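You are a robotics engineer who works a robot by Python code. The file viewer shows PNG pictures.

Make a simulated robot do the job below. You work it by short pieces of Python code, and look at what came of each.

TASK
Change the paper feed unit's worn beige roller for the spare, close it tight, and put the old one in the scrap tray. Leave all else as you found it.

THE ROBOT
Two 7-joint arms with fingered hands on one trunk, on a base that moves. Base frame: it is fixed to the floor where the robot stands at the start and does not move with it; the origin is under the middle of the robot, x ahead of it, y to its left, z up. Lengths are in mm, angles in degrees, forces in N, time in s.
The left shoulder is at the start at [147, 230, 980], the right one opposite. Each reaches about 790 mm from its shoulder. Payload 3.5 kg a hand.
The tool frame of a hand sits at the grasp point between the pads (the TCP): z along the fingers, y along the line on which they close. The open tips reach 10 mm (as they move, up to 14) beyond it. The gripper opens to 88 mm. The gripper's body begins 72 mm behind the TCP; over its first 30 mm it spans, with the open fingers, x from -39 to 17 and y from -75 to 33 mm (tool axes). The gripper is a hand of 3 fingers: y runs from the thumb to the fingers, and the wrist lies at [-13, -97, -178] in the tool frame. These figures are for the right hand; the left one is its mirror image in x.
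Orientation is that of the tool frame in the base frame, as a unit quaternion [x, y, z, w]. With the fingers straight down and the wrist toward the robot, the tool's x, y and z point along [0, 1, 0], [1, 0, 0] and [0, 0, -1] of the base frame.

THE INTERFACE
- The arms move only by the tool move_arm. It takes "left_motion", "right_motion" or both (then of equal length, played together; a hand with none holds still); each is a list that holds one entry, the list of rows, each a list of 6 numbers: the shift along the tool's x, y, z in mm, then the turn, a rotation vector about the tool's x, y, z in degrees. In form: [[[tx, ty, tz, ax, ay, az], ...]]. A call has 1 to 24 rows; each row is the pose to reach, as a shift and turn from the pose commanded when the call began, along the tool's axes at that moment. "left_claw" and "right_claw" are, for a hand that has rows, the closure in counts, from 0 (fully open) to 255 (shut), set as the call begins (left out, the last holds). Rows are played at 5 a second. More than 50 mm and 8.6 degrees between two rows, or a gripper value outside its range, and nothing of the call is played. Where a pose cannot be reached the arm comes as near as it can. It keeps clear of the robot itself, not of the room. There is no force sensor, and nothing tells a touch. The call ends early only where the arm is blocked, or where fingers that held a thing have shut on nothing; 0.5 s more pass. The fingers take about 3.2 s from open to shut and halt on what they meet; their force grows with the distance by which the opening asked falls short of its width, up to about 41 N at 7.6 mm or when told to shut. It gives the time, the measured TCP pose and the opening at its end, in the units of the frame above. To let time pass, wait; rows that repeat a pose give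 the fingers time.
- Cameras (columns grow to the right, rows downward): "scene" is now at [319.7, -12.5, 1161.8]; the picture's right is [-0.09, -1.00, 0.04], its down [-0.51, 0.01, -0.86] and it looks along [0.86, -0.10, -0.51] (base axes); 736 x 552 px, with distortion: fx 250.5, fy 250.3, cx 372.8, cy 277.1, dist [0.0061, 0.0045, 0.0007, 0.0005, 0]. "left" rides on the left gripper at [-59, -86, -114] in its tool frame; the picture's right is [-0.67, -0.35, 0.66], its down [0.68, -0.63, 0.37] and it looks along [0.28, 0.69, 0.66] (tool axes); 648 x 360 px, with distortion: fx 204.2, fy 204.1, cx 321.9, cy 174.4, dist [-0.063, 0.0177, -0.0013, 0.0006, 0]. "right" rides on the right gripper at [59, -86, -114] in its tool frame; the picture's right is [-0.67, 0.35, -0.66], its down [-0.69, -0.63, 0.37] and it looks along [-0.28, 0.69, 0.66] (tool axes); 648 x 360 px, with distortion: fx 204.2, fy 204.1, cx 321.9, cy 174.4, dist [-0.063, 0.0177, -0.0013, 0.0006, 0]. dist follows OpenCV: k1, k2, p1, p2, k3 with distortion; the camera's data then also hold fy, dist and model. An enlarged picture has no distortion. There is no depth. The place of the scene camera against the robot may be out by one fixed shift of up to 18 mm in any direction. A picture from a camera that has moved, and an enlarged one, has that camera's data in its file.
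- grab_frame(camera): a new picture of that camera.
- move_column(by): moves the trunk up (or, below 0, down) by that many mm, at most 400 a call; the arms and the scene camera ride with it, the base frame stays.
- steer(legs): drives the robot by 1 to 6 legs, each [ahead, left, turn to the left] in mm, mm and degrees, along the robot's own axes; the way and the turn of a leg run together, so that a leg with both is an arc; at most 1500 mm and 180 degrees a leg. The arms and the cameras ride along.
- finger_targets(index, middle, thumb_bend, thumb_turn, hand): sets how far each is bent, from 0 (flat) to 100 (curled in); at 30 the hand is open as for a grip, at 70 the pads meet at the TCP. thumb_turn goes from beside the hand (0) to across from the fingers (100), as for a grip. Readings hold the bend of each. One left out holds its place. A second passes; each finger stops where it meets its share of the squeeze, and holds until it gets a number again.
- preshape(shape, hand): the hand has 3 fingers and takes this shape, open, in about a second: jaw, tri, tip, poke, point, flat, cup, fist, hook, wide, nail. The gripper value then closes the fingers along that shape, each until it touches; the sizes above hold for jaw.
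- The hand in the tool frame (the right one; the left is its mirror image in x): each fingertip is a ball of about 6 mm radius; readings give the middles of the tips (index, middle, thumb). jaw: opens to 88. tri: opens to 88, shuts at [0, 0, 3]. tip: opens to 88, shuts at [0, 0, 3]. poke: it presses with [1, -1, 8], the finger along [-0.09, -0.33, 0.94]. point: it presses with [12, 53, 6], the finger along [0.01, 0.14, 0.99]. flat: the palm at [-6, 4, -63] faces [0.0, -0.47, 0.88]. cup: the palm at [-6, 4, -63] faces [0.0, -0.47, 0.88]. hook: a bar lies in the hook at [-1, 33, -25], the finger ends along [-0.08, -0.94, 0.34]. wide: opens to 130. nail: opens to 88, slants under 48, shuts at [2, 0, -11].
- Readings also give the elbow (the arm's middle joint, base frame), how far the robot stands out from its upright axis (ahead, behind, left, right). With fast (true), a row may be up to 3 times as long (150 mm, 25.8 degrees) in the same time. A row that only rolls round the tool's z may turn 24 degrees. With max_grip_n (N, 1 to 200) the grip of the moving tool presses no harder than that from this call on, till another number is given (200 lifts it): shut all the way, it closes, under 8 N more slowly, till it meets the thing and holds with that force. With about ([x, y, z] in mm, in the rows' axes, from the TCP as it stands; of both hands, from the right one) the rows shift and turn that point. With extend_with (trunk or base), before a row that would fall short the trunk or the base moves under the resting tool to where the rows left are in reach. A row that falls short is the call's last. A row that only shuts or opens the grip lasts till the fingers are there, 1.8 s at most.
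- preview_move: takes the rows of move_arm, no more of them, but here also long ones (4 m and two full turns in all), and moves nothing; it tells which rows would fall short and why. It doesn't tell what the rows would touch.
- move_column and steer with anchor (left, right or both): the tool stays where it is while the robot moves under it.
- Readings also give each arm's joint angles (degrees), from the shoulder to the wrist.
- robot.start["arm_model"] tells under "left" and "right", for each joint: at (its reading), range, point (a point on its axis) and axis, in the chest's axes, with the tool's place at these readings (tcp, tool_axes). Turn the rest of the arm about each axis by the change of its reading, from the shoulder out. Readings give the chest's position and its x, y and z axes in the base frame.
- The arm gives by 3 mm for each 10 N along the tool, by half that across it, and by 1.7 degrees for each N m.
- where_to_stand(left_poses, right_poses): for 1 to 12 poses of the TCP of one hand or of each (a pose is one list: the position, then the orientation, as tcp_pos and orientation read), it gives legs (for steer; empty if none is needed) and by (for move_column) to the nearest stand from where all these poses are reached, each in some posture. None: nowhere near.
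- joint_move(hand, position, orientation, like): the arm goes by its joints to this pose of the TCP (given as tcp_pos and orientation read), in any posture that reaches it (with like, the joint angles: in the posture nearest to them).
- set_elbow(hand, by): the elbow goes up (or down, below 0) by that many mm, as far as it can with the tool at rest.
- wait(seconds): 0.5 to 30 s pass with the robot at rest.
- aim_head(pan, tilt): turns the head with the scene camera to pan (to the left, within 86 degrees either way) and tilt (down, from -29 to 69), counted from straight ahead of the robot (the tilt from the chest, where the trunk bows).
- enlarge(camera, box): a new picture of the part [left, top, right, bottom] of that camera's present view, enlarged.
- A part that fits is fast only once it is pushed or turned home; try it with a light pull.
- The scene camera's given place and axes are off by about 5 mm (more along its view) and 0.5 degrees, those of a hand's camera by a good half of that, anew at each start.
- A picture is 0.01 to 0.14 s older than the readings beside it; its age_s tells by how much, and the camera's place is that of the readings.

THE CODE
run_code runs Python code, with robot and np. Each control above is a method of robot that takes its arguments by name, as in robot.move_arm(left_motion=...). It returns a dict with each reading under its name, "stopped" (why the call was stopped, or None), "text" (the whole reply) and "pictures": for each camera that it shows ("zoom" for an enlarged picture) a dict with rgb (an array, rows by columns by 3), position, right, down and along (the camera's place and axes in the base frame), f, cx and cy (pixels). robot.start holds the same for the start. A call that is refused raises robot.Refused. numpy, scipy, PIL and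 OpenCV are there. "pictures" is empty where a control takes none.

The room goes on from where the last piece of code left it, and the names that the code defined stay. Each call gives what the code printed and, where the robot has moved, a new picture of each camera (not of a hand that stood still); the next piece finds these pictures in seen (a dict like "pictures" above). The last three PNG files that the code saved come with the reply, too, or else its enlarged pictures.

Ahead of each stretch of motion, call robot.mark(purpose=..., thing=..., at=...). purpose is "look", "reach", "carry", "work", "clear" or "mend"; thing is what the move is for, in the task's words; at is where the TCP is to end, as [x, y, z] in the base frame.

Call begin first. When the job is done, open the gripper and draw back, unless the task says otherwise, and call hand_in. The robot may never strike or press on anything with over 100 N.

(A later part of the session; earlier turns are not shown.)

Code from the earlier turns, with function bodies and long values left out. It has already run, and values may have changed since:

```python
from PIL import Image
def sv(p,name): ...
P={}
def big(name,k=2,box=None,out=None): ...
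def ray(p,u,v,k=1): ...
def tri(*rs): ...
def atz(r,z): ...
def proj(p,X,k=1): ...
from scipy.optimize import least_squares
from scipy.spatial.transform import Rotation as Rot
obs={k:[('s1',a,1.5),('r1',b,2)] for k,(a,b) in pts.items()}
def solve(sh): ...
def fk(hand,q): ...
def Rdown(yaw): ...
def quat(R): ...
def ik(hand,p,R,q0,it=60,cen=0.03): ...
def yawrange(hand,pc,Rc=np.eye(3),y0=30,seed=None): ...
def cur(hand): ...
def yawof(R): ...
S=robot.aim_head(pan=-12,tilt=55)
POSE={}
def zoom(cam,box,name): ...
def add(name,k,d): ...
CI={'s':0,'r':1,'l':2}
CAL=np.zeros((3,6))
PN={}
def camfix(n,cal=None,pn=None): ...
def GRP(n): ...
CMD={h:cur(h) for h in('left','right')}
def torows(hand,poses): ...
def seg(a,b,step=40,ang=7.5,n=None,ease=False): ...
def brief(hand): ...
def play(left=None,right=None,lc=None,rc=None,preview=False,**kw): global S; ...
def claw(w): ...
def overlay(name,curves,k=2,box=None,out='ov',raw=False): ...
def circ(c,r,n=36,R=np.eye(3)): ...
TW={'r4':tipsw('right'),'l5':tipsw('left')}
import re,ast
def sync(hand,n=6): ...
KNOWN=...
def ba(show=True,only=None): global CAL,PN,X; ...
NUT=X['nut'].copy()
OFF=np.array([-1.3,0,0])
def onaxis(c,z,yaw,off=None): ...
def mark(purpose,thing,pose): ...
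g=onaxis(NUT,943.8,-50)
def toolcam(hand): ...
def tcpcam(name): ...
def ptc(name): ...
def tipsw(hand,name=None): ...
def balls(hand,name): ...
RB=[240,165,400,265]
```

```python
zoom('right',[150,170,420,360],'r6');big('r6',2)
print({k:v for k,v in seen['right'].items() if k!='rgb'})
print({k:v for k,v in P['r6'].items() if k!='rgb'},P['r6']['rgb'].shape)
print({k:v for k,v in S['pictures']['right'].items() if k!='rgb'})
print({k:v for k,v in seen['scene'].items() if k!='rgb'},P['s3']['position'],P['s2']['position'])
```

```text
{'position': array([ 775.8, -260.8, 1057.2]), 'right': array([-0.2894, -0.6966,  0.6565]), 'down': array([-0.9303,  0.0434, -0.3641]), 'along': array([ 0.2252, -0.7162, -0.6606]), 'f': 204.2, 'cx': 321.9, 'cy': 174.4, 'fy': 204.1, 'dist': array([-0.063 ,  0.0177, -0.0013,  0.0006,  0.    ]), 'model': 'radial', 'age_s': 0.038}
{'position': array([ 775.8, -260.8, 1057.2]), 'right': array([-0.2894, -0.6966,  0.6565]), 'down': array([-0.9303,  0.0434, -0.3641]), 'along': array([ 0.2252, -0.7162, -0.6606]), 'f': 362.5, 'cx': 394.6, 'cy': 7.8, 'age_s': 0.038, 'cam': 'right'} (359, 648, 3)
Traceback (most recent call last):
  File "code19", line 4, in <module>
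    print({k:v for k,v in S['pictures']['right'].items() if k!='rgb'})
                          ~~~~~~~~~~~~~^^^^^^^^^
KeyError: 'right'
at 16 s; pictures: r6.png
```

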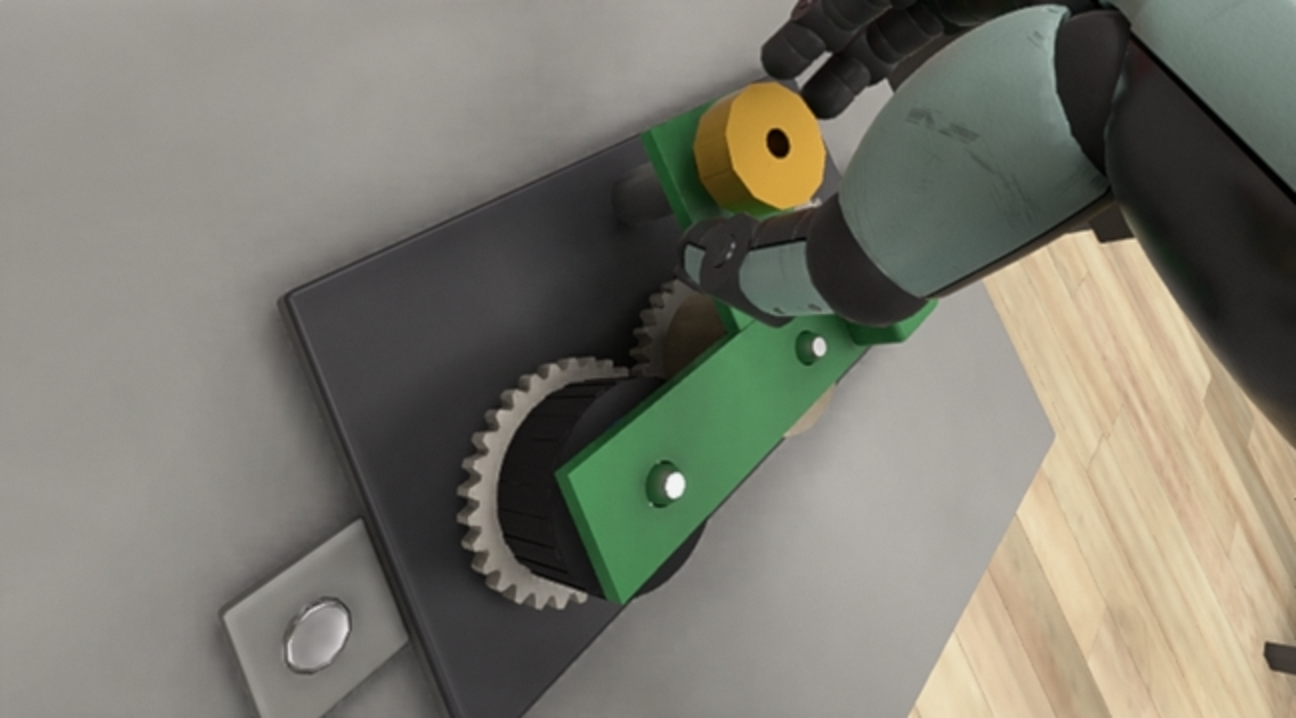

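```python
add('r6',2,dict(nut=(778,143),pinL=(675,485),pinM=(820,346),plBL=(564,474),plFL=(623,603),plstemL=(648,131),inner=(740,330),baseBL=(288,297),tabLB=(224,612)))
CMDAT={GRP('r6'):CMD['right'],GRP('r3'):(np.array([783.3,-359.2,976.6]),Rdown(-60.03)),GRP('l4'):CMD['left']}
TC={h:toolcam(h) for h in('left','right')}
def toolcam(h): return TC[h]
KT=[('r4',[4.4,24.8,2.7],(653,147),2),('r4',[-9,25.5,2.8],(729,224),2),('r4',[-.4,-25,2.9],(503,530),2),('l5',[-5,33.8,3.3],(580,119),2),('l5',[9.4,34.5,3.1],(525,181),2),('l5',[-.5,-34.1,1.9],(752,533),2)]
HN={'r':'right','l':'left'}
def zoom(cam,box,name,free=True):
    z=robot.enlarge(camera=cam,box=[int(round(b)) for b in box]); p=z['pictures']['zoom']; P[name]=p
    if cam!='scene':
        POSE[name]=cur(cam)
        if free: CMDAT[GRP(name)]=CMD[cam]
    return p
def rv(v): return Rot.from_rotvec(v,degrees=True).as_matrix()
def toolprior(n):
    L=[(POSE[n],0.9,0.15),(tcpcam(n),1.3,0.15)]
    if GRP(n) in CMDAT: L.append((CMDAT[GRP(n)],0.6,0.15))
    w=np.array([1/l[1]**2 for l in L]);wr=np.array([1/l[2]**2 for l in L])
    return sum(l[0][0]*a for l,a in zip(L,w))/w.sum(),Rot.from_matrix([l[0][1] for l in L]).mean(wr).as_matrix(),np.r_[[w.sum()**-.5]*3,[wr.sum()**-.5]*3]
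TP={};PN={}
def toolpose(n,pn=None):
    g=GRP(n)
    if g not in TP: TP[g]=toolprior(n)
    p,R,_=TP[g];e=(PN if pn is None else pn).get(g)
    return (p,R) if e is None else (p+e[:3],rv(e[3:])@R)
_G={}
def GRP(n):
    if _G.get(n,(None,))[0] is not P[n]: _G[n]=(P[n],n[0].lower()+str(np.round(P[n]['position'],1)))
    return _G[n][1]
def camfix(n,cal=None,pn=None,intool=False):
    p=P[n];cal=CAL if cal is None else cal;c=cal[CI[n[0].lower()]]
    if n[0].lower()=='s':
        Rc=np.array([p['right'],p['down'],p['along']]).T
        o=np.array(p['position'])+Rc@c[:3];R=Rc@rv(c[3:]);e=(PN if pn is None else pn).get(GRP(n))
        if e is not None: o=o+e[:3];R=rv(e[3:])@R
    else:
        t,Rm=TC[HN[n[0]]];tp,tR=(np.zeros(3),np.eye(3)) if intool else toolpose(n,pn)
        o=tp+tR@(t+Rm@c[:3]);R=tR@Rm@rv(c[3:])
    return dict(position=o,right=R[:,0],down=R[:,1],along=R[:,2],f=p['f'],cx=p['cx'],cy=p['cy'])
def ba(only=None):
    global CAL,PN,X
    keys=[k for k in obs if len({GRP(o[0]) for o in obs[k]})>1]
    names=sorted({o[0] for k in keys for o in obs[k]});gs=sorted({GRP(n) for n in names})
    x0=np.r_[CAL.ravel(),np.ravel([PN.get(g,np.zeros(6)) for g in gs]),np.ravel([tri(*[ray(camfix(n),*uv,kk) for n,uv,kk in obs[k]])[0] for k in keys])]
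    byn={}
    for n in names:
        L=[(i,(np.array(o[1])+.5)/o[2]-.5) for i,k in enumerate(keys) for o in obs[k] if o[0]==n];byn[n]=([l[0] for l in L],np.array([l[1] for l in L]))
    w=np.array([[4,4,4,.15,.15,.15] if g[0]=='s' else TP[g][2] for g in gs])
    def f(x):
        cal=x[:18].reshape(3,6);e=x[18:18+6*len(gs)].reshape(-1,6);pn=dict(zip(gs,e));Xs=x[18+6*len(gs):].reshape(-1,3)
        res=[((proj(camfix(n,cal,pn),Xs[byn[n][0]])-byn[n][1])/0.8).ravel() for n in names]
        for n,Xk,uv,kk in KT: res.append((proj(camfix(n,cal,intool=True),Xk,kk)-uv)/kk/(P[n]['f']/150))
        return np.r_[np.concatenate(res),(cal/np.array([[9,9,9,.4,.4,.4]]+[[2,2,2.5,.25,.25,.25]]*2)).ravel(),(e/w).ravel()]
    rr=least_squares(f,x0,loss='soft_l1',f_scale=2,x_scale='jac',max_nfev=15);x=rr.x
    CAL=x[:18].reshape(3,6);PN.update(zip(gs,x[18:18+6*len(gs)].reshape(-1,6)));X=dict(zip(keys,x[18+6*len(gs):].reshape(-1,3)))
    sd=np.sqrt(np.diag(np.linalg.inv(rr.jac.T@rr.jac)))
    print('cost',round(rr.cost,1),'n',len(rr.fun)-len(x));print(CAL.round(2));print(sd[6:18].round(2))
    for g in gs:
        n=[n for n in names if GRP(n)==g][0]
        if g in CMDAT: print(n,'tool',toolpose(n)[0].round(1),'-cmd',(toolpose(n)[0]-CMDAT[g][0]).round(2),Rot.from_matrix(toolpose(n)[1]@CMDAT[g][1].T).as_rotvec(degrees=True).round(2))
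    for i,k in enumerate(keys):
        if only is None or k in only: print(k,X[k].round(1),sd[18+6*len(gs)+3*i:][:3].round(1))
def intool(n,Xw):
    p,R=toolpose(n);return (R.T@(Xw-p)).round(2)
KEY=['nut','pinL','pinM','pinR','plFL','baseFLb','spare']
ba(KEY);print(intool('r6',X['nut']))
```

```text
cost 70.3 n 160
[[11.15 -1.15  5.27  0.13 -0.14 -0.23]
 [-0.32 -0.17 -1.45 -0.17 -0.01  0.32]
 [ 1.76 -3.51  3.98 -0.35 -0.07  0.22]]
[0.64 0.61 0.87 0.12 0.12 0.11 0.7  0.71 1.01 0.14 0.17 0.13]
l4 tool [587.8 224.4 985.9] -cmd [ 0.31 -0.37  0.17] [-0.    0.07  0.01]
r6 tool [ 786.8 -361.7  943.7] -cmd [-0.54 -0.7  -0.14] [ 0.09  0.04 -0.14]
r3 tool [ 783.7 -359.3  976.7] -cmd [ 0.37 -0.07  0.06] [-0.28 -0.23  0.01]
nut [ 786.8 -361.2  947.8] [0.5 0.6 0.9]
pinL [ 735.4 -328.3  932.8] [0.5 0.6 0.9]
pinM [ 743.6 -369.5  933. ] [0.5 0.6 0.9]
pinR [ 751.5 -411.   933.2] [0.5 0.6 0.9]
plFL [ 723.  -316.9  928.7] [0.5 0.6 0.9]
baseFLb [ 699.3 -302.8  881.3] [0.6 0.6 0.9]
spare [594.9 226.9 909.7] [1.2 1.3 2.3]
[ 0.3 -0.4 -4.1]
at 16 s; pictures: none, as the robot has not moved
```

```python
NUT=X['nut'].copy()
g=onaxis(NUT,944.2,-50)
mark('work','thumb nut: unscrew',g)
play(right=[g]*5,rc=255,max_grip_n=25)
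def nutview(name,extra=[]):
    zoom('right',RB,name,free=False);ptc(name)
    overlay(name,extra,out=name)
def tipcircle(hand):
    t=np.array(S[hand+'_fingertips'])[:,:2];A=2*(t[1:]-t[0]);b=(t[1:]**2).sum(1)-(t[0]**2).sum();c=np.linalg.solve(A,b);print('tip circle',c.round(2),np.linalg.norm(t[0]-c).round(2))
nutview('r7');tipcircle('right')
```

```text
right t 19.0 stop None pos [ 787.4 -361.8  944.4] yaw -50.2 z [-0.003  0.001 -1.   ] cmd [ 787.8 -360.4  944.2] -50.0 w 17.9 
  tips [[6.0, 14.1, 3.2], [-10.2, 15.7, 2.3], [-0.3, -15.9, 1.8]] bend [63.0, 62.0, 61.0, 100.0] 
  q [25.4, 9.1, -25.1, 96.9, 39.3, -146.6, 139.8] elbow [519.0, -486.4, 1034.8] chest [282.1, -261.5, 1299.5]
tcp by camera [ 786.9 -360.8  943.1] -50.27 [-0.0005  0.0019 -1.    ]
tip circle [-3.53  0.44] 16.66
at 19 s; pictures: scene, right, r7.png
```

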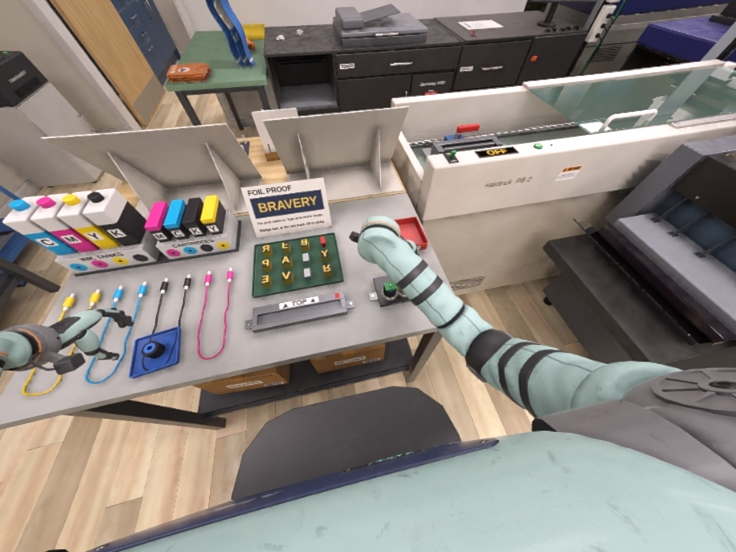

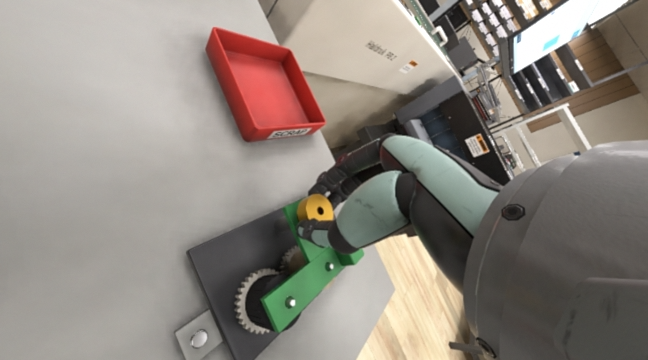

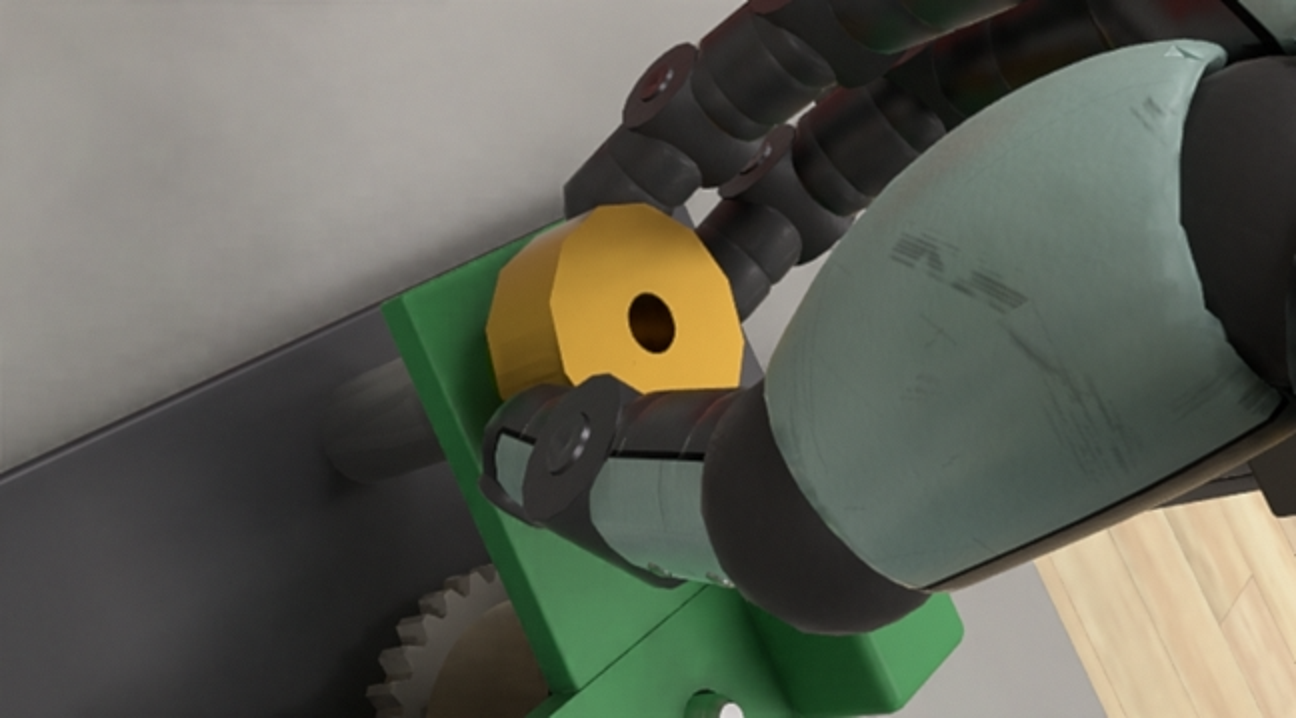

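```python
def arc(c,z0,z1,y0,y1,n=None,off=None):
    n=n or int(np.ceil(abs(y1-y0)/8.5))
    return [onaxis(c,z0+(z1-z0)*i/n,y0+(y1-y0)*i/n,off) for i in range(1,n+1)]
A=arc(NUT,944.2,945.2,-50,145)
play(right=A,preview=True)
mark('work','thumb nut: unscrew',A[-1])
play(right=A)
nutview('r8');tipcircle('right')
zoom('right',[150,100,420,300],'r9',free=False);big('r9',2)
zoom('scene',[355,235,450,306],'s4');big('s4',1.5)
```

```text
right hand would fall short: row 22, 23 (row 22: the arm would meet the robot's body; short by 0.0 mm and 137.0 degrees; another posture of the arm reaches the last pose; with extend_with the robot looks for a place from which the rows are in reach)
right fingertips at the last pose, as now bent (base frame): [[771.0, -359.0, 942.0], [779.0, -346.0, 942.0], [799.0, -372.0, 943.0]]
right t 24.0 stop None pos [ 784.4 -365.6  943.3] yaw 144.7 z [-0.002 -0.001 -1.   ] cmd [ 786.  -362.3  945.2] 145.0 w 16.6 
  tips [[3.8, 13.6, 2.5], [-10.2, 15.7, 2.3], [-0.7, -14.5, 1.9]] bend [64.0, 61.0, 61.0, 100.0] 
  q [55.3, 39.1, -57.4, 62.6, 139.2, -109.8, -72.0] elbow [641.6, -573.2, 1186.7] chest [280.6, -263.4, 1299.7]
tcp by camera [ 784.4 -365.3  945.4] 144.59 [-0.0045  0.001  -1.    ]
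tip circle [-5.3   0.65] 15.83
at 24 s; pictures: scene, right, r8.png, r9.png, s4.png
```

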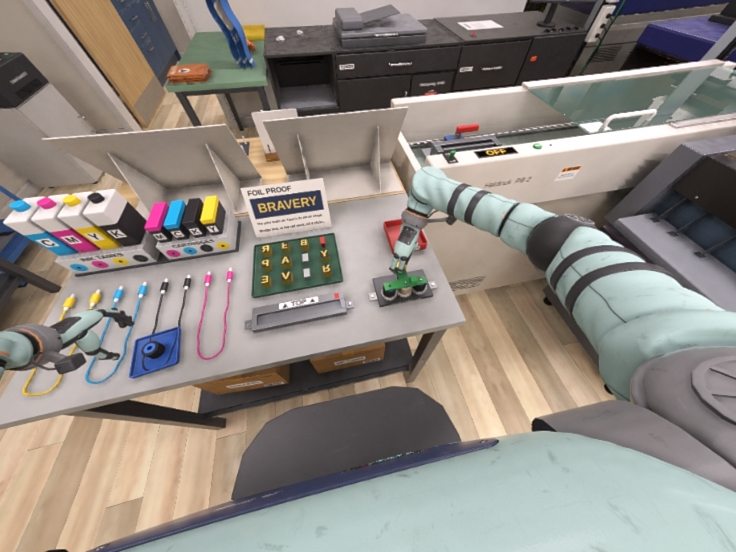

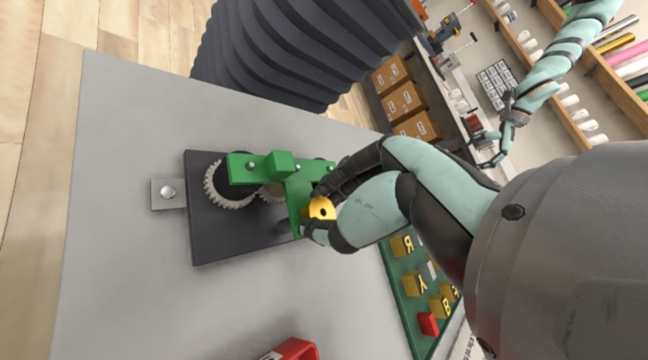

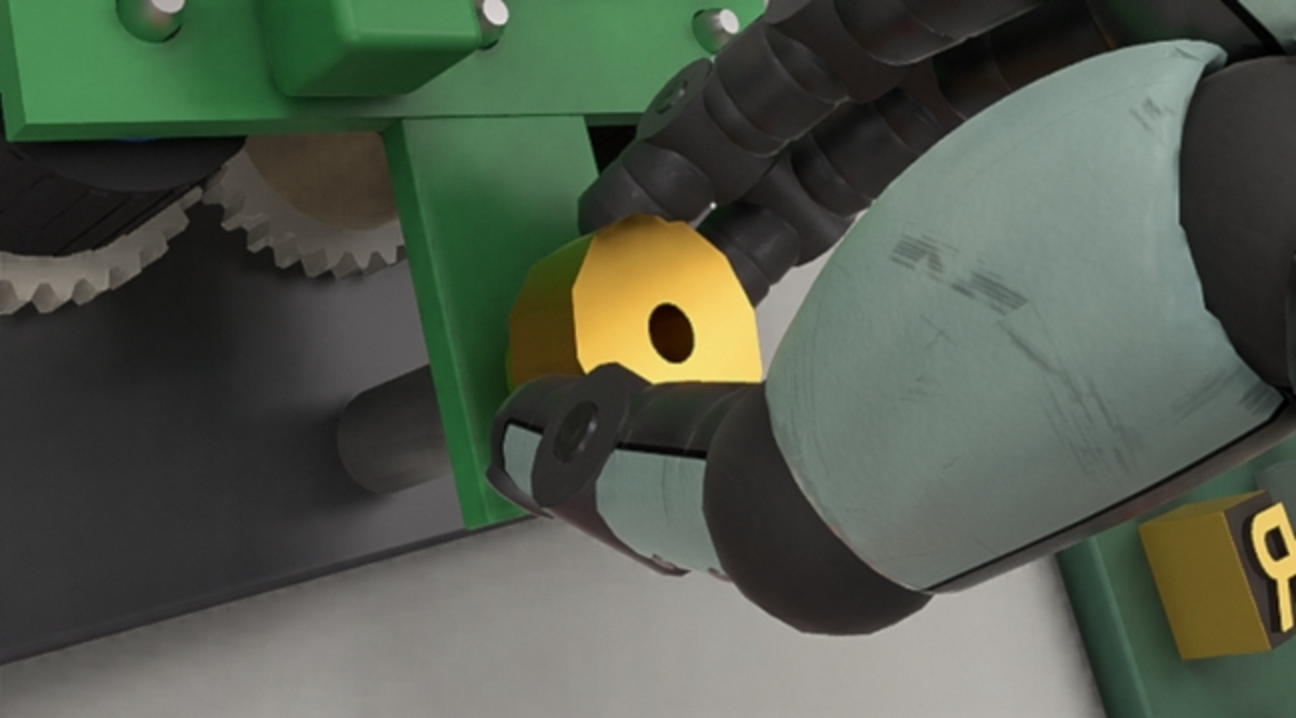

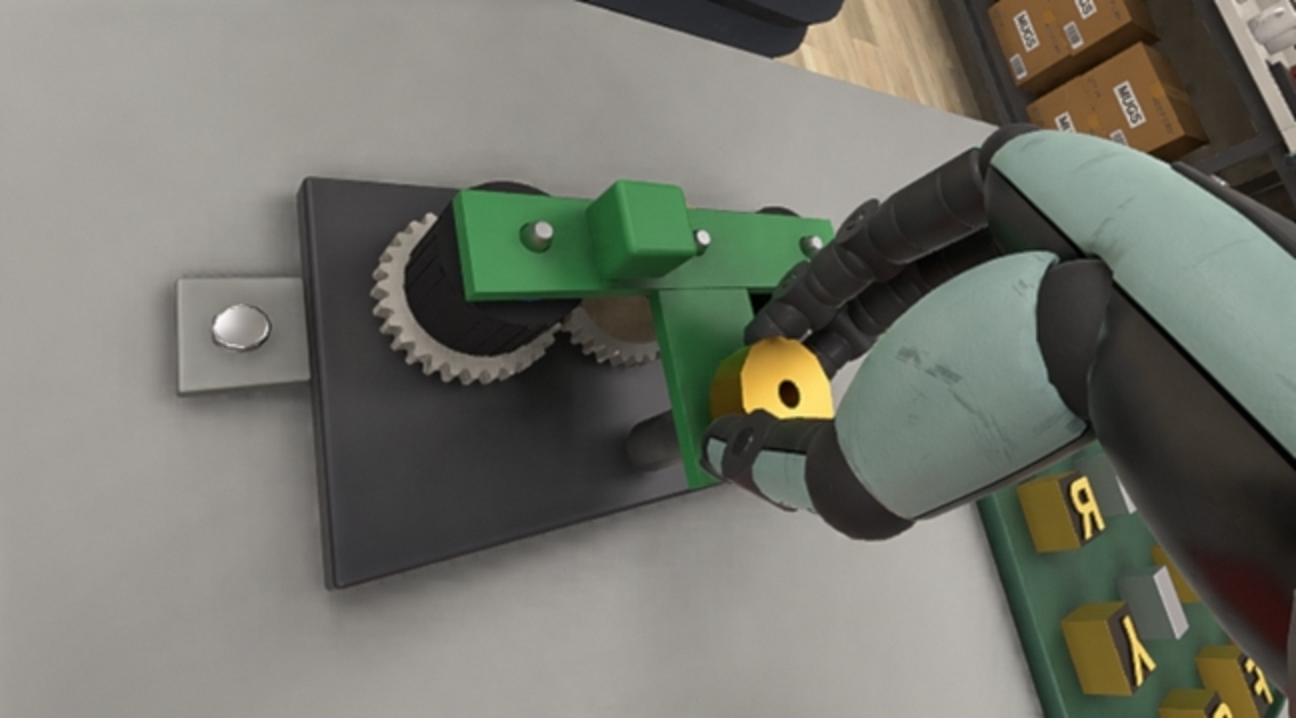

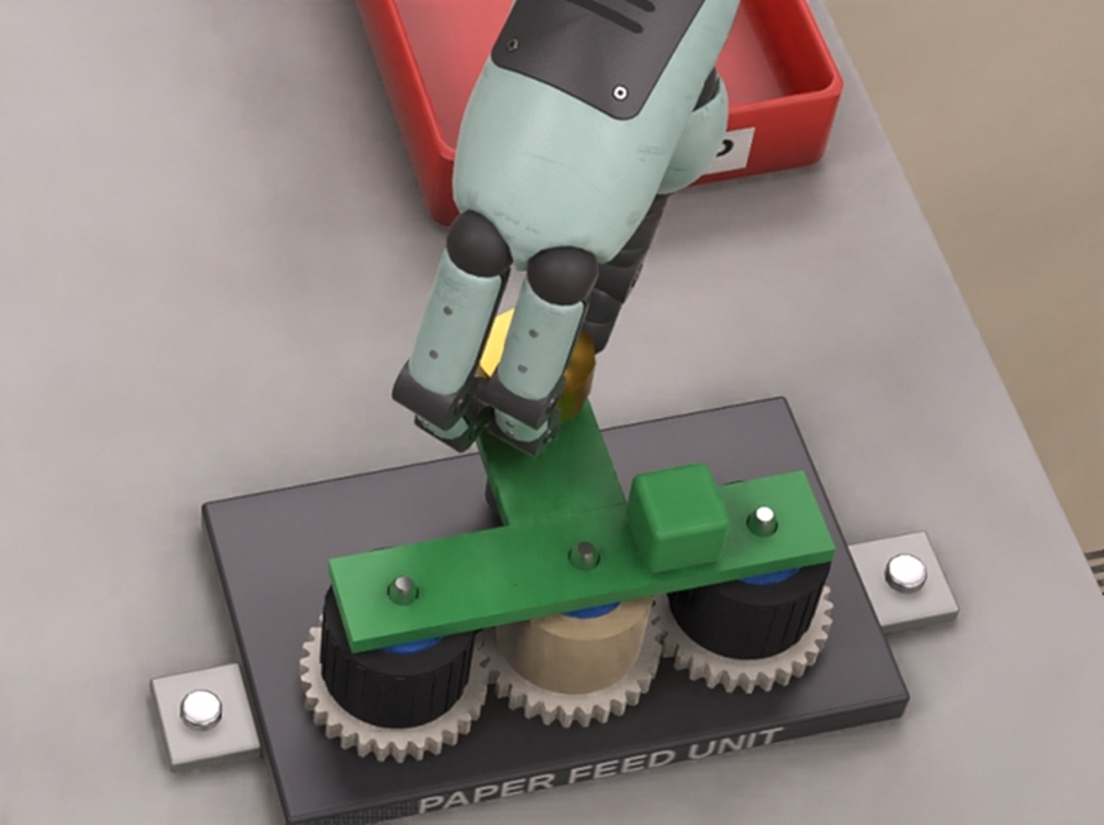

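```python
add('r9',2,dict(pinR=(544,231),pinM=(703,238),pinL=(816,243),plFR=(464,191),plBR=(476,293),baseFR=(307,179),baseBR=(335,586),tabRF=(179,279),tabRB=(180,392),plstemR=(701,485),plFL=(829,219)))
ba(KEY)
def axisz(n,uv,c,k=2):
    o,d=ray(camfix(n),*uv,k);t=((np.array(c[:2])-o[:2])@d[:2])/(d[:2]@d[:2]);x=o+t*d;return x.round(2),round(float(np.cross(d,np.r_[x[:2]-c[:2],0])[2]/np.linalg.norm(d[:2])),2)
print(toolpose('r9')[0],yawof(toolpose('r9')[1]),toolpose('r9')[1][:,2]);print('nut',axisz('r8',(671,333),X['nut']),intool('r8',axisz('r8',(671,333),X['nut'])[0]))
def angs(n,uvs,z,c=None,k=2,per=30):
    q=np.array([ (lambda o,d:o+d*(z-o[2])/d[2])(*ray(camfix(n),*uv,k)) for uv in uvs])
    c=q.mean(0) if c is None else (lambda o,d:o+d*(z-o[2])/d[2])(*ray(camfix(n),*c,k))
    d=q-c;return (np.degrees(np.arctan2(d[:,1],d[:,0]))%per).round(1),np.linalg.norm(d,axis=1).round(2),c.round(2)
print(angs('r5',[(537,301),(550,367),(593,423),(650,450),(697,438),(727,394),(734,335),(722,274),(685,223),(637,198),(587,201),(551,239)],947.5,(640,319)))
print(angs('r8',[(573,290),(579,359),(594,235),(686,223),(728,262),(755,322)],949,(671,333)))
```

```text
cost 77.0 n 181
[[11.26 -0.93  5.17  0.14 -0.15 -0.23]
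 [-0.31 -0.11 -1.56 -0.19  0.03  0.3 ]
 [ 1.84 -3.56  3.83 -0.36 -0.07  0.24]]
[0.57 0.53 0.7  0.11 0.1  0.1  0.69 0.7  0.97 0.14 0.16 0.12]
l4 tool [587.8 224.4 985.9] -cmd [ 0.3  -0.37  0.17] [-0.    0.07  0.01]
r6 tool [ 786.8 -361.8  943.6] -cmd [-0.55 -0.77 -0.24] [ 0.09  0.04 -0.14]
r3 tool [ 783.7 -359.3  976.6] -cmd [ 0.39 -0.13  0.01] [-0.28 -0.23  0.02]
nut [ 786.6 -361.4  947.6] [0.4 0.4 0.9]
pinL [ 735.2 -328.5  932.7] [0.4 0.4 0.8]
pinM [ 743.4 -369.7  932.9] [0.4 0.4 0.8]
pinR [ 751.4 -411.1  933. ] [0.4 0.4 0.9]
plFL [ 722.8 -317.   928.7] [0.4 0.4 0.8]
baseFLb [ 699.1 -303.   881.2] [0.5 0.5 0.9]
spare [594.7 226.8 909.8] [1.1 1.2 2.1]
[ 784.698341   -365.29788773  944.39336124] 144.58629404065036 [-0.00328147  0.00050906 -0.99999449]
nut (array([ 786.4 , -361.42,  948.72]), 0.22) [-4.14  0.87 -4.33]
(array([12. , 10.2, 10.8, 13.3, 12.3, 12.4, 12.2, 10.7, 10. ,  9.5, 10.4, 11.1]), array([13.42, 13.68, 13.41, 13.56, 13.69, 13.6 , 13.68, 14.39, 14.2 , 13.69, 13.58, 13.31]), array([ 786.42, -361.71,  947.5 ]))
(array([14.7, 15.5, 13.8, 11.9, 11.6,  9.6]), array([13.29, 13.31, 13.51, 13.43, 13.37, 13.22]), array([ 786.49, -361.69,  949.  ]))
at 24 s; pictures: none, as the robot has not moved
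```

```python
old=dict(CMD)
sync('left');sync('right')
print(S['text'])
```

```text
left cmd [587.5 224.8 985.7] 10.14 [ 0.0004 -0.0007 -1.    ] was [587.5 224.8 985.7] rms 0.44
right cmd [ 785.6 -363.1  944.8] 145.01 [ 0.0001  0.0002 -1.    ] was [ 786.  -362.3  945.2] rms 0.37
time_s: 24.0
left_tcp_pos: [587.0, 223.7, 985.8]
left_orientation: [0.642, 0.767, 0.0, -0.001]
left_grip_width: 53.2
left_shape: jaw
left_bend: [45.0, 45.0, 47.0, 100.0]
left_fingertips: [[-5.0, 33.8, 3.3], [9.4, 34.5, 3.1], [-0.5, -34.1, 1.9]]
left_joint angles: [60.8, 101.5, -100.5, 121.1, 32.9, -29.1, 88.4]
left_elbow: [291.1, 279.3, 1362.0]
right_tcp_pos: [784.4, -365.6, 943.3]
right_orientation: [-0.459, 0.888, 0.0, -0.001]
right_grip_width: 16.6
right_shape: jaw
right_bend: [64.0, 61.0, 61.0, 100.0]
right_fingertips: [[3.8, 13.6, 2.5], [-10.2, 15.7, 2.3], [-0.7, -14.5, 1.9]]
right_joint angles: [55.3, 39.1, -57.4, 62.6, 139.2, -109.8, -72.0]
right_elbow: [641.6, -573.2, 1186.7]
right joints allow a turn about the tool's z of: [230.0, -150.0]
trunk travel left (down, up): [-374.0, 81.0]
robot x, y, heading: [301.7, -259.2, 10.2]
stands out: [592.0, 254.0, 601.0, 440.0]
chest position: [280.6, -263.4, 1299.7]
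chest axes: [[0.9839, 0.1776, -0.0192], [-0.1776, 0.9841, 0.0], [0.0189, 0.0034, 0.9998]]
head pan, tilt: [-12.0, 55.0]
at 24 s; pictures: scene
```

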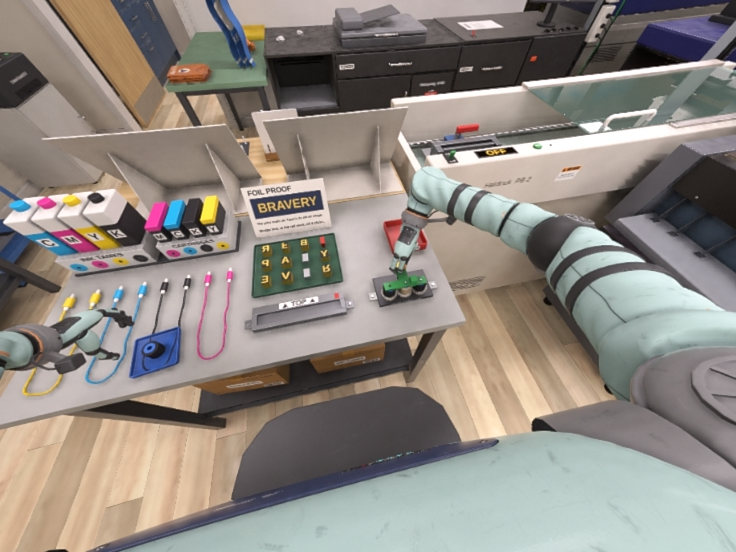

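```python
NUT=np.array([786.5,-361.5,948.7]);OFF=np.array([-2.2,0.2,0])
def roll(hand,dyaw,dz=0,step=16,about=None,preview=False,c=None,**kw):
    global S
    about=OFF if about is None else np.array(about)
    n=int(np.ceil(abs(dyaw)/step*1.15));t=np.arange(1,n+1)/n;t=0.7*t+0.3*(3*t*t-2*t**3)
    rows=[[0,0,float(-dz*a),0,0,float(-dyaw*a)] for a in t]
    a={hand+'_motion':[rows],'about':[float(v) for v in about]}
    if preview:
        txt=robot.preview_move(**a)['text'];print(txt.split('\n')[0]);return txt.startswith('every')
    if c is not None:a[hand+'_claw']=int(c)
    S=robot.move_arm(**a,**kw)
    p,R=CMD[hand];R2=R@rv([0,0,-dyaw]);CMD[hand]=(p+R@about+R@[0,0,-dz]-R2@about,R2);brief(hand)
    extra=[l for l in S['text'].split('\n') if l.split(':')[0] not in S]
    if extra: print('NOTE',extra)
g=onaxis(NUT,945.4,145)
mark('work','thumb nut: unscrew',onaxis(NUT,945.4,-50))
play(right=[g],rc=claw(40))
if S['right_grip_width']<34: play(right=[g],rc=claw(40))
if roll('right',-195,preview=True): roll('right',-195)
zoom('right',RB,'r10');big('r10')
zoom('right',[150,170,420,360],'r11');big('r11',2)
```

```text
right t 25.3 stop None pos [ 786.2 -362.4  945.4] yaw 144.8 z [ 0.  0. -1.] cmd [ 785.4 -363.4  945.4] 145.0 w 40.2 
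  tips [[5.4, 27.7, 2.8], [-9.9, 26.7, 3.1], [0.5, -27.1, 2.5]] bend [51.0, 52.0, 53.0, 100.0] 
  q [55.4, 39.2, -57.4, 63.1, 139.1, -109.6, -71.7] elbow [641.6, -570.2, 1184.4] chest [283.7, -260.9, 1298.8]
every row is in reach
right t 28.8 stop None pos [ 786.9 -360.1  946. ] yaw -50.1 z [-0.003  0.001 -1.   ] cmd [ 788.1 -359.9  945.4] -50.0 w 40.0 
  tips [[4.4, 25.8, 2.9], [-9.9, 26.7, 3.1], [0.5, -27.1, 2.5]] bend [51.0, 52.0, 52.0, 100.0] 
  q [27.2, 12.1, -28.2, 96.8, 46.2, -149.3, 145.9] elbow [529.8, -497.5, 1045.4] chest [282.1, -260.4, 1300.6]
at 29 s; pictures: scene, right, r10.png, r11.png
```

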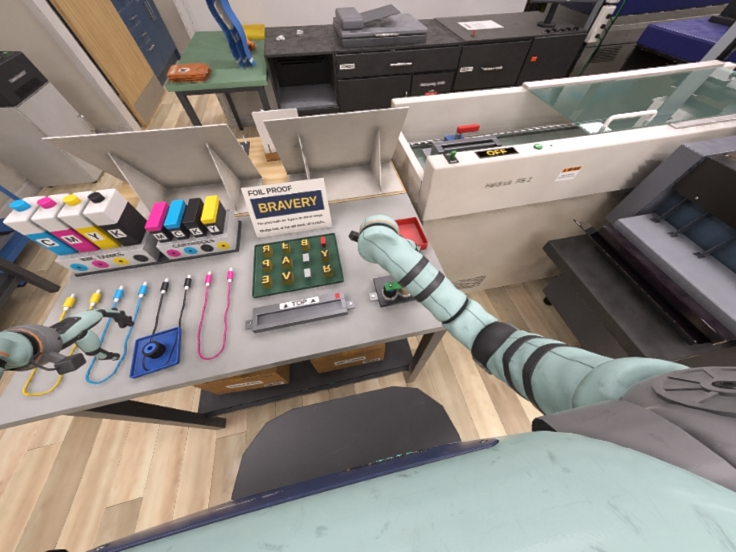

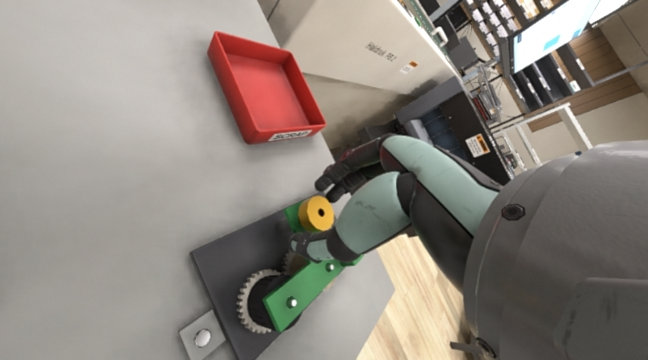

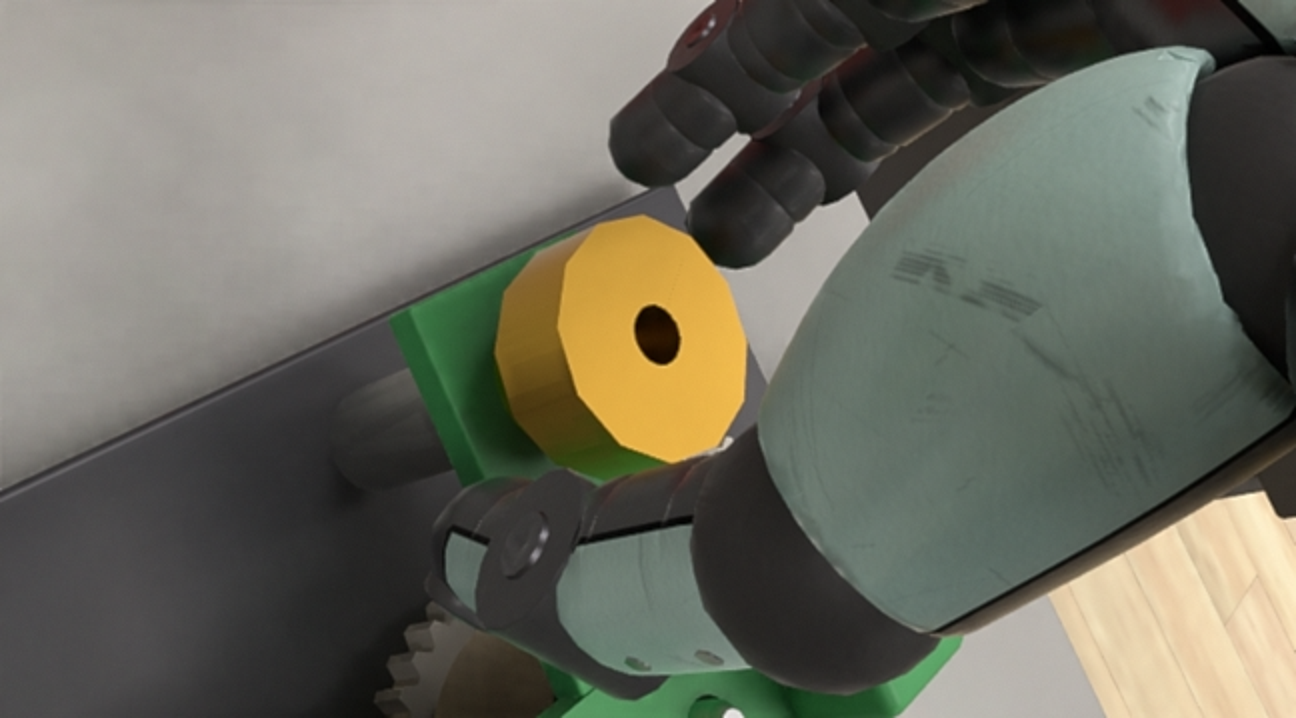

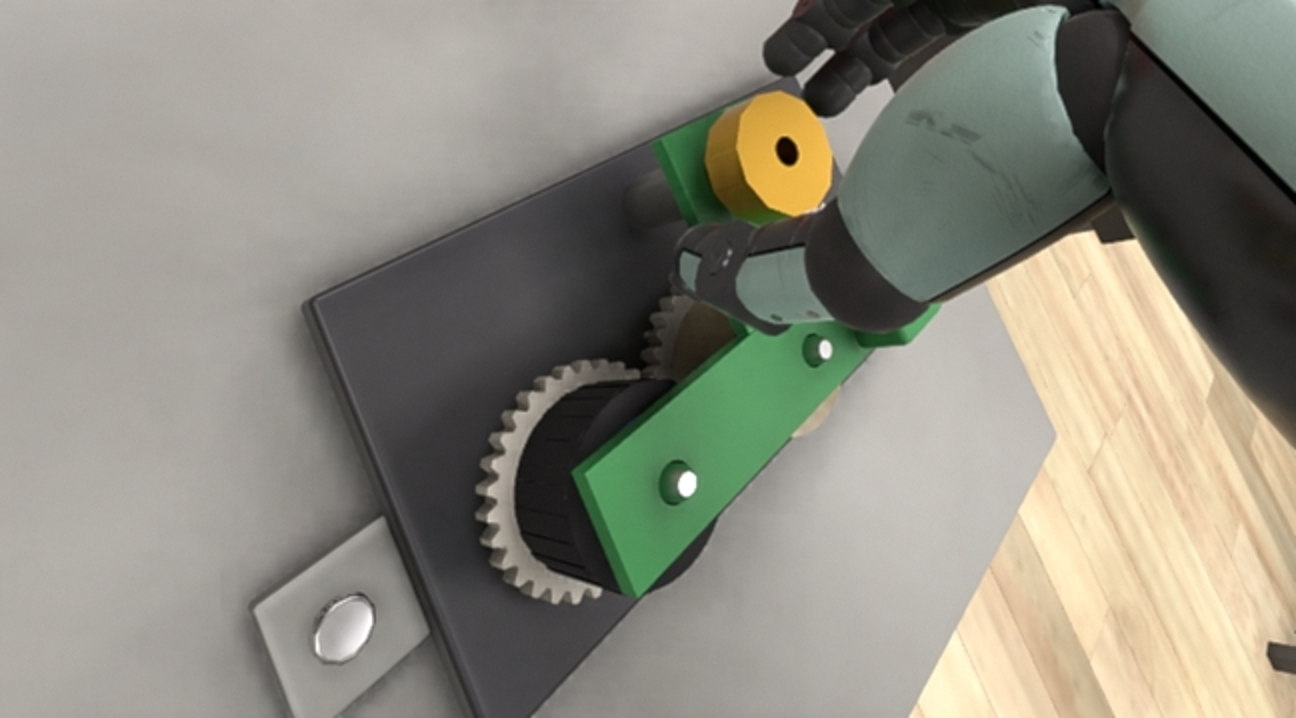

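```python
add('r11',2,dict(pinL=(687,484),pinM=(825,349),baseBL=(313,300),tabLB=(255,607)))
ba(KEY)
for n,uv in[('r5',(640,319)),('r6',(778,143)),('r8',(671,333)),('r10',(657,334.5)),('r11',(787,151))]: print(n,axisz(n,uv,X['nut']))
print(angs('r10',[(558,328),(578,393),(622,444),(675,463),(719,447),(744,399),(746,339),(729,279),(692,233),(643,215),(596,223),(566,266)],948,(657,334.5)))
for k,uv in dict(plBL=(580,469),plFL=(638,597),plstemL=(662,139),inner=(749,334)).items(): print(k,atz(ray(camfix('r11'),*uv,2),X[k][2])-X[k])
a=Image.fromarray(P['r5']['rgb']).crop((170,80,390,260)).resize((660,540),Image.BICUBIC);b=Image.fromarray(P['r10']['rgb']).crop((179,88,399,268)).resize((660,540),Image.BICUBIC)
Image.fromarray(np.hstack([a,b])).save('cmp.png')
```

```text
cost 83.4 n 189
[[11.23 -1.02  5.04  0.13 -0.12 -0.24]
 [-0.41 -0.39 -1.91 -0.24  0.05  0.3 ]
 [ 1.81 -3.63  3.67 -0.36 -0.04  0.23]]
[0.57 0.52 0.71 0.11 0.1  0.1  0.69 0.69 0.96 0.14 0.16 0.12]
l4 tool [587.8 224.4 985.9] -cmd [ 0.3  -0.39  0.17] [-0.    0.07  0.01]
r6 tool [ 786.6 -362.2  943.5] -cmd [-0.74 -1.22 -0.28] [ 0.07  0.04 -0.13]
r11 tool [ 788.3 -358.3  945.7] -cmd [0.26 1.63 0.34] [ 0.1   0.11 -0.14]
r3 tool [ 783.5 -359.7  976.7] -cmd [ 0.22 -0.51  0.06] [-0.29 -0.22  0.02]
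nut [ 786.5 -361.6  947.8] [0.4 0.4 0.9]
pinL [ 735.1 -328.7  932.9] [0.4 0.4 0.8]
pinM [ 743.3 -369.9  933.1] [0.4 0.4 0.8]
pinR [ 751.2 -411.3  933.2] [0.4 0.4 0.9]
plFL [ 722.6 -317.2  928.8] [0.4 0.4 0.8]
baseFLb [ 698.9 -303.2  881.3] [0.5 0.5 0.9]
spare [594.7 226.7 909.8] [1.1 1.2 2. ]
r5 (array([ 786.27, -361.59,  948.06]), -0.2)
r6 (array([ 786.41, -361.58,  948.03]), -0.07)
r8 (array([ 786.25, -361.65,  948.94]), 0.24)
r10 (array([ 786.15, -361.6 ,  947.98]), -0.33)
r11 (array([ 786.23, -361.59,  948.05]), -0.25)
(array([16.4, 15.7, 16.7, 17.8, 16.9, 17.1, 17.1, 16.5, 15.4, 16.1, 16.6, 16.6]), array([13.43, 13.38, 13.34, 13.54, 13.81, 13.59, 13.55, 14.1 , 14.11, 13.46, 13.67, 13.37]), array([ 786.15, -361.58,  948.  ]))
plBL [ 0.60007882  0.59539127 -0.03402679]
plFL [ 0.00382432 -0.09930384 -0.03314254]
plstemL [-0.37453307 -0.08668802 -0.04627242]
inner [-0.24825702  0.10180147 -0.04059145]
at 29 s; pictures: cmp.png
```

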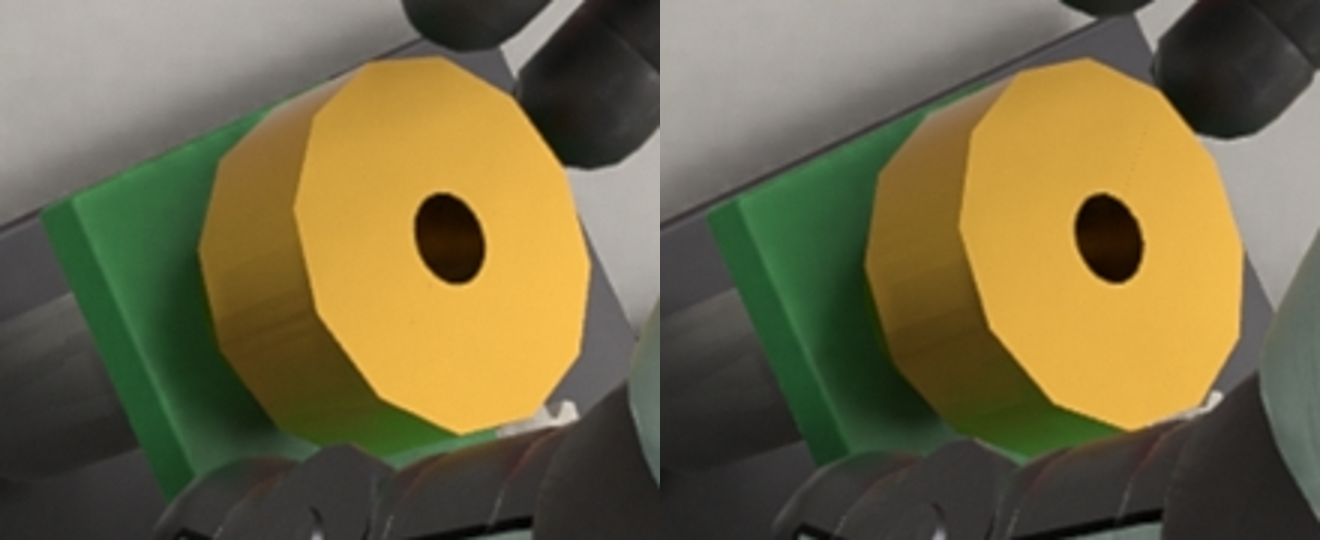

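```python
import cv2
def unwrap(n,c,ztop,r=13.2,a0=30,a1=170):
    A,Z=np.meshgrid(np.radians(np.arange(a0,a1,0.125)),np.arange(1,-13,-0.07))
    Xw=np.stack([c[0]+r*np.cos(A),c[1]+r*np.sin(A),ztop+Z],-1)
    uv=proj(camfix(n),Xw).astype(np.float32)
    im=cv2.remap(P[n]['rgb'],uv[...,0],uv[...,1],cv2.INTER_CUBIC).astype(float)[...,1]
    im=cv2.GaussianBlur(im,(0,0),sigmaX=1,sigmaY=5)
    return np.clip(128+(im/cv2.GaussianBlur(im,(0,0),sigmaX=40,sigmaY=1)-1)*1200,0,255).astype(np.uint8)
zoom('right',[270,180,378,240],'r12')
Image.fromarray(np.vstack([unwrap(n,(786.25,-361.6),948) for n in('r5','r7','r10','r12')])).save('cmp.png')
big('r12')
```

```text
at 29 s; pictures: cmp.png, r12.png
```

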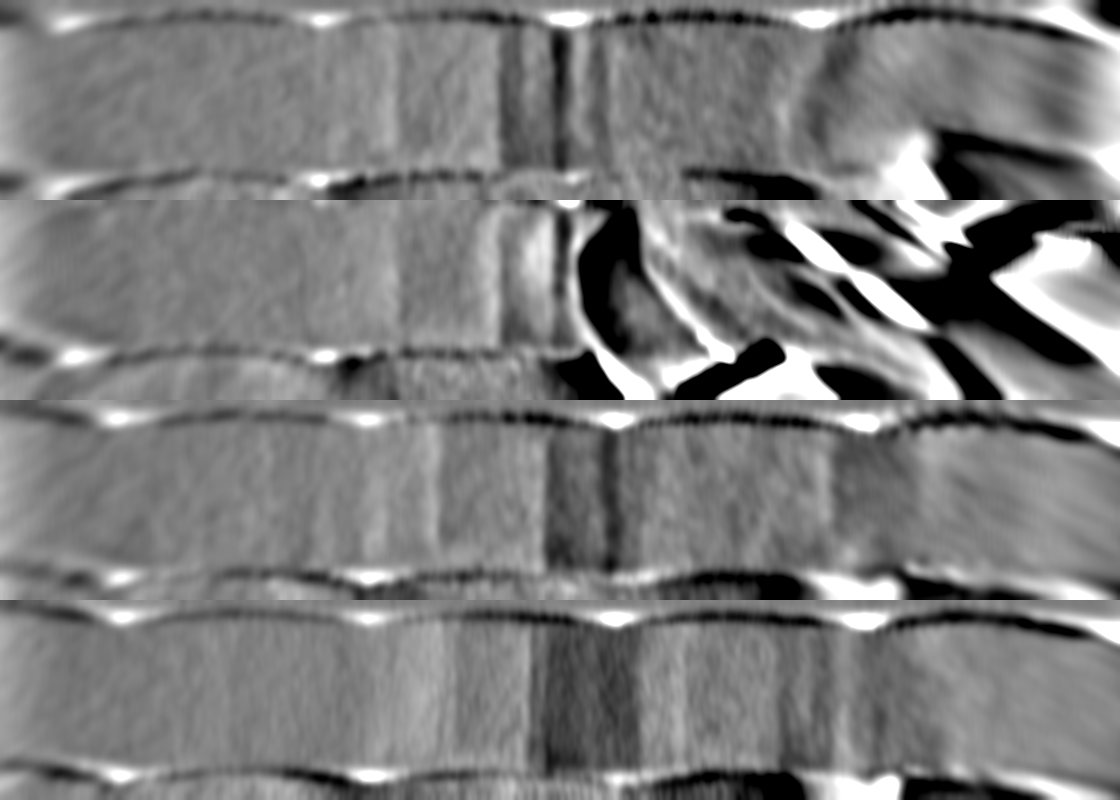

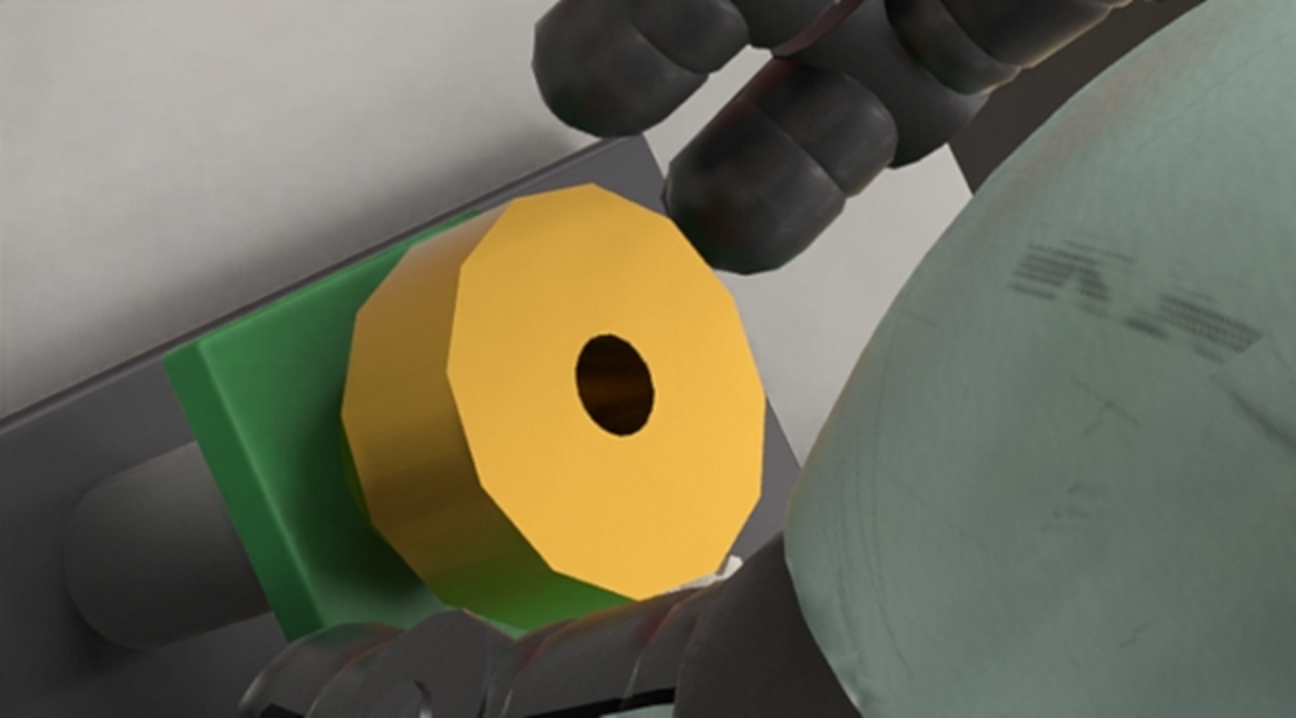

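```python
NUT=np.array([786.4,-361.6,948.])
mark('work','thumb nut: unscrew',onaxis(NUT,946,-10))
play(right=[onaxis(NUT,944.6,-50)]*5,rc=255,max_grip_n=41)
zoom('right',[150,170,420,360],'r13',free=False);big('r13',2)
play(right=arc(NUT,944.6,946,-50,-10))
zoom('right',RB,'r14',free=False);big('r14')
zoom('right',[150,170,420,360],'r15',free=False);big('r15',2)
```

```text
right t 30.9 stop None pos [ 788.1 -359.8  945.1] yaw -50.0 z [-0.003 -0.003 -1.   ] cmd [ 788.  -360.   944.6] -50.0 w 13.1 
  tips [[6.7, 12.2, 3.3], [-10.2, 14.8, 2.8], [1.7, -13.9, 2.4]] bend [65.0, 62.0, 61.0, 100.0] 
  q [27.3, 12.1, -28.4, 96.7, 46.1, -149.3, 145.7] elbow [529.8, -497.5, 1045.4] chest [282.9, -260.0, 1300.3]
right t 32.4 stop None pos [ 787.2 -357.8  945.2] yaw -9.8 z [-0.    -0.006 -1.   ] cmd [ 786.6 -359.4  946. ] -10.0 w 12.8 
  tips [[6.7, 12.2, 3.3], [-10.0, 13.5, 2.8], [3.4, -14.1, 2.3]] bend [65.0, 63.0, 61.0, 99.0] 
  q [31.2, 37.6, -45.6, 109.4, 47.6, -109.9, 110.2] elbow [557.5, -609.4, 1097.6] chest [282.4, -262.1, 1300.0]
at 32 s; pictures: scene, right, r13.png, r14.png, r15.png
```

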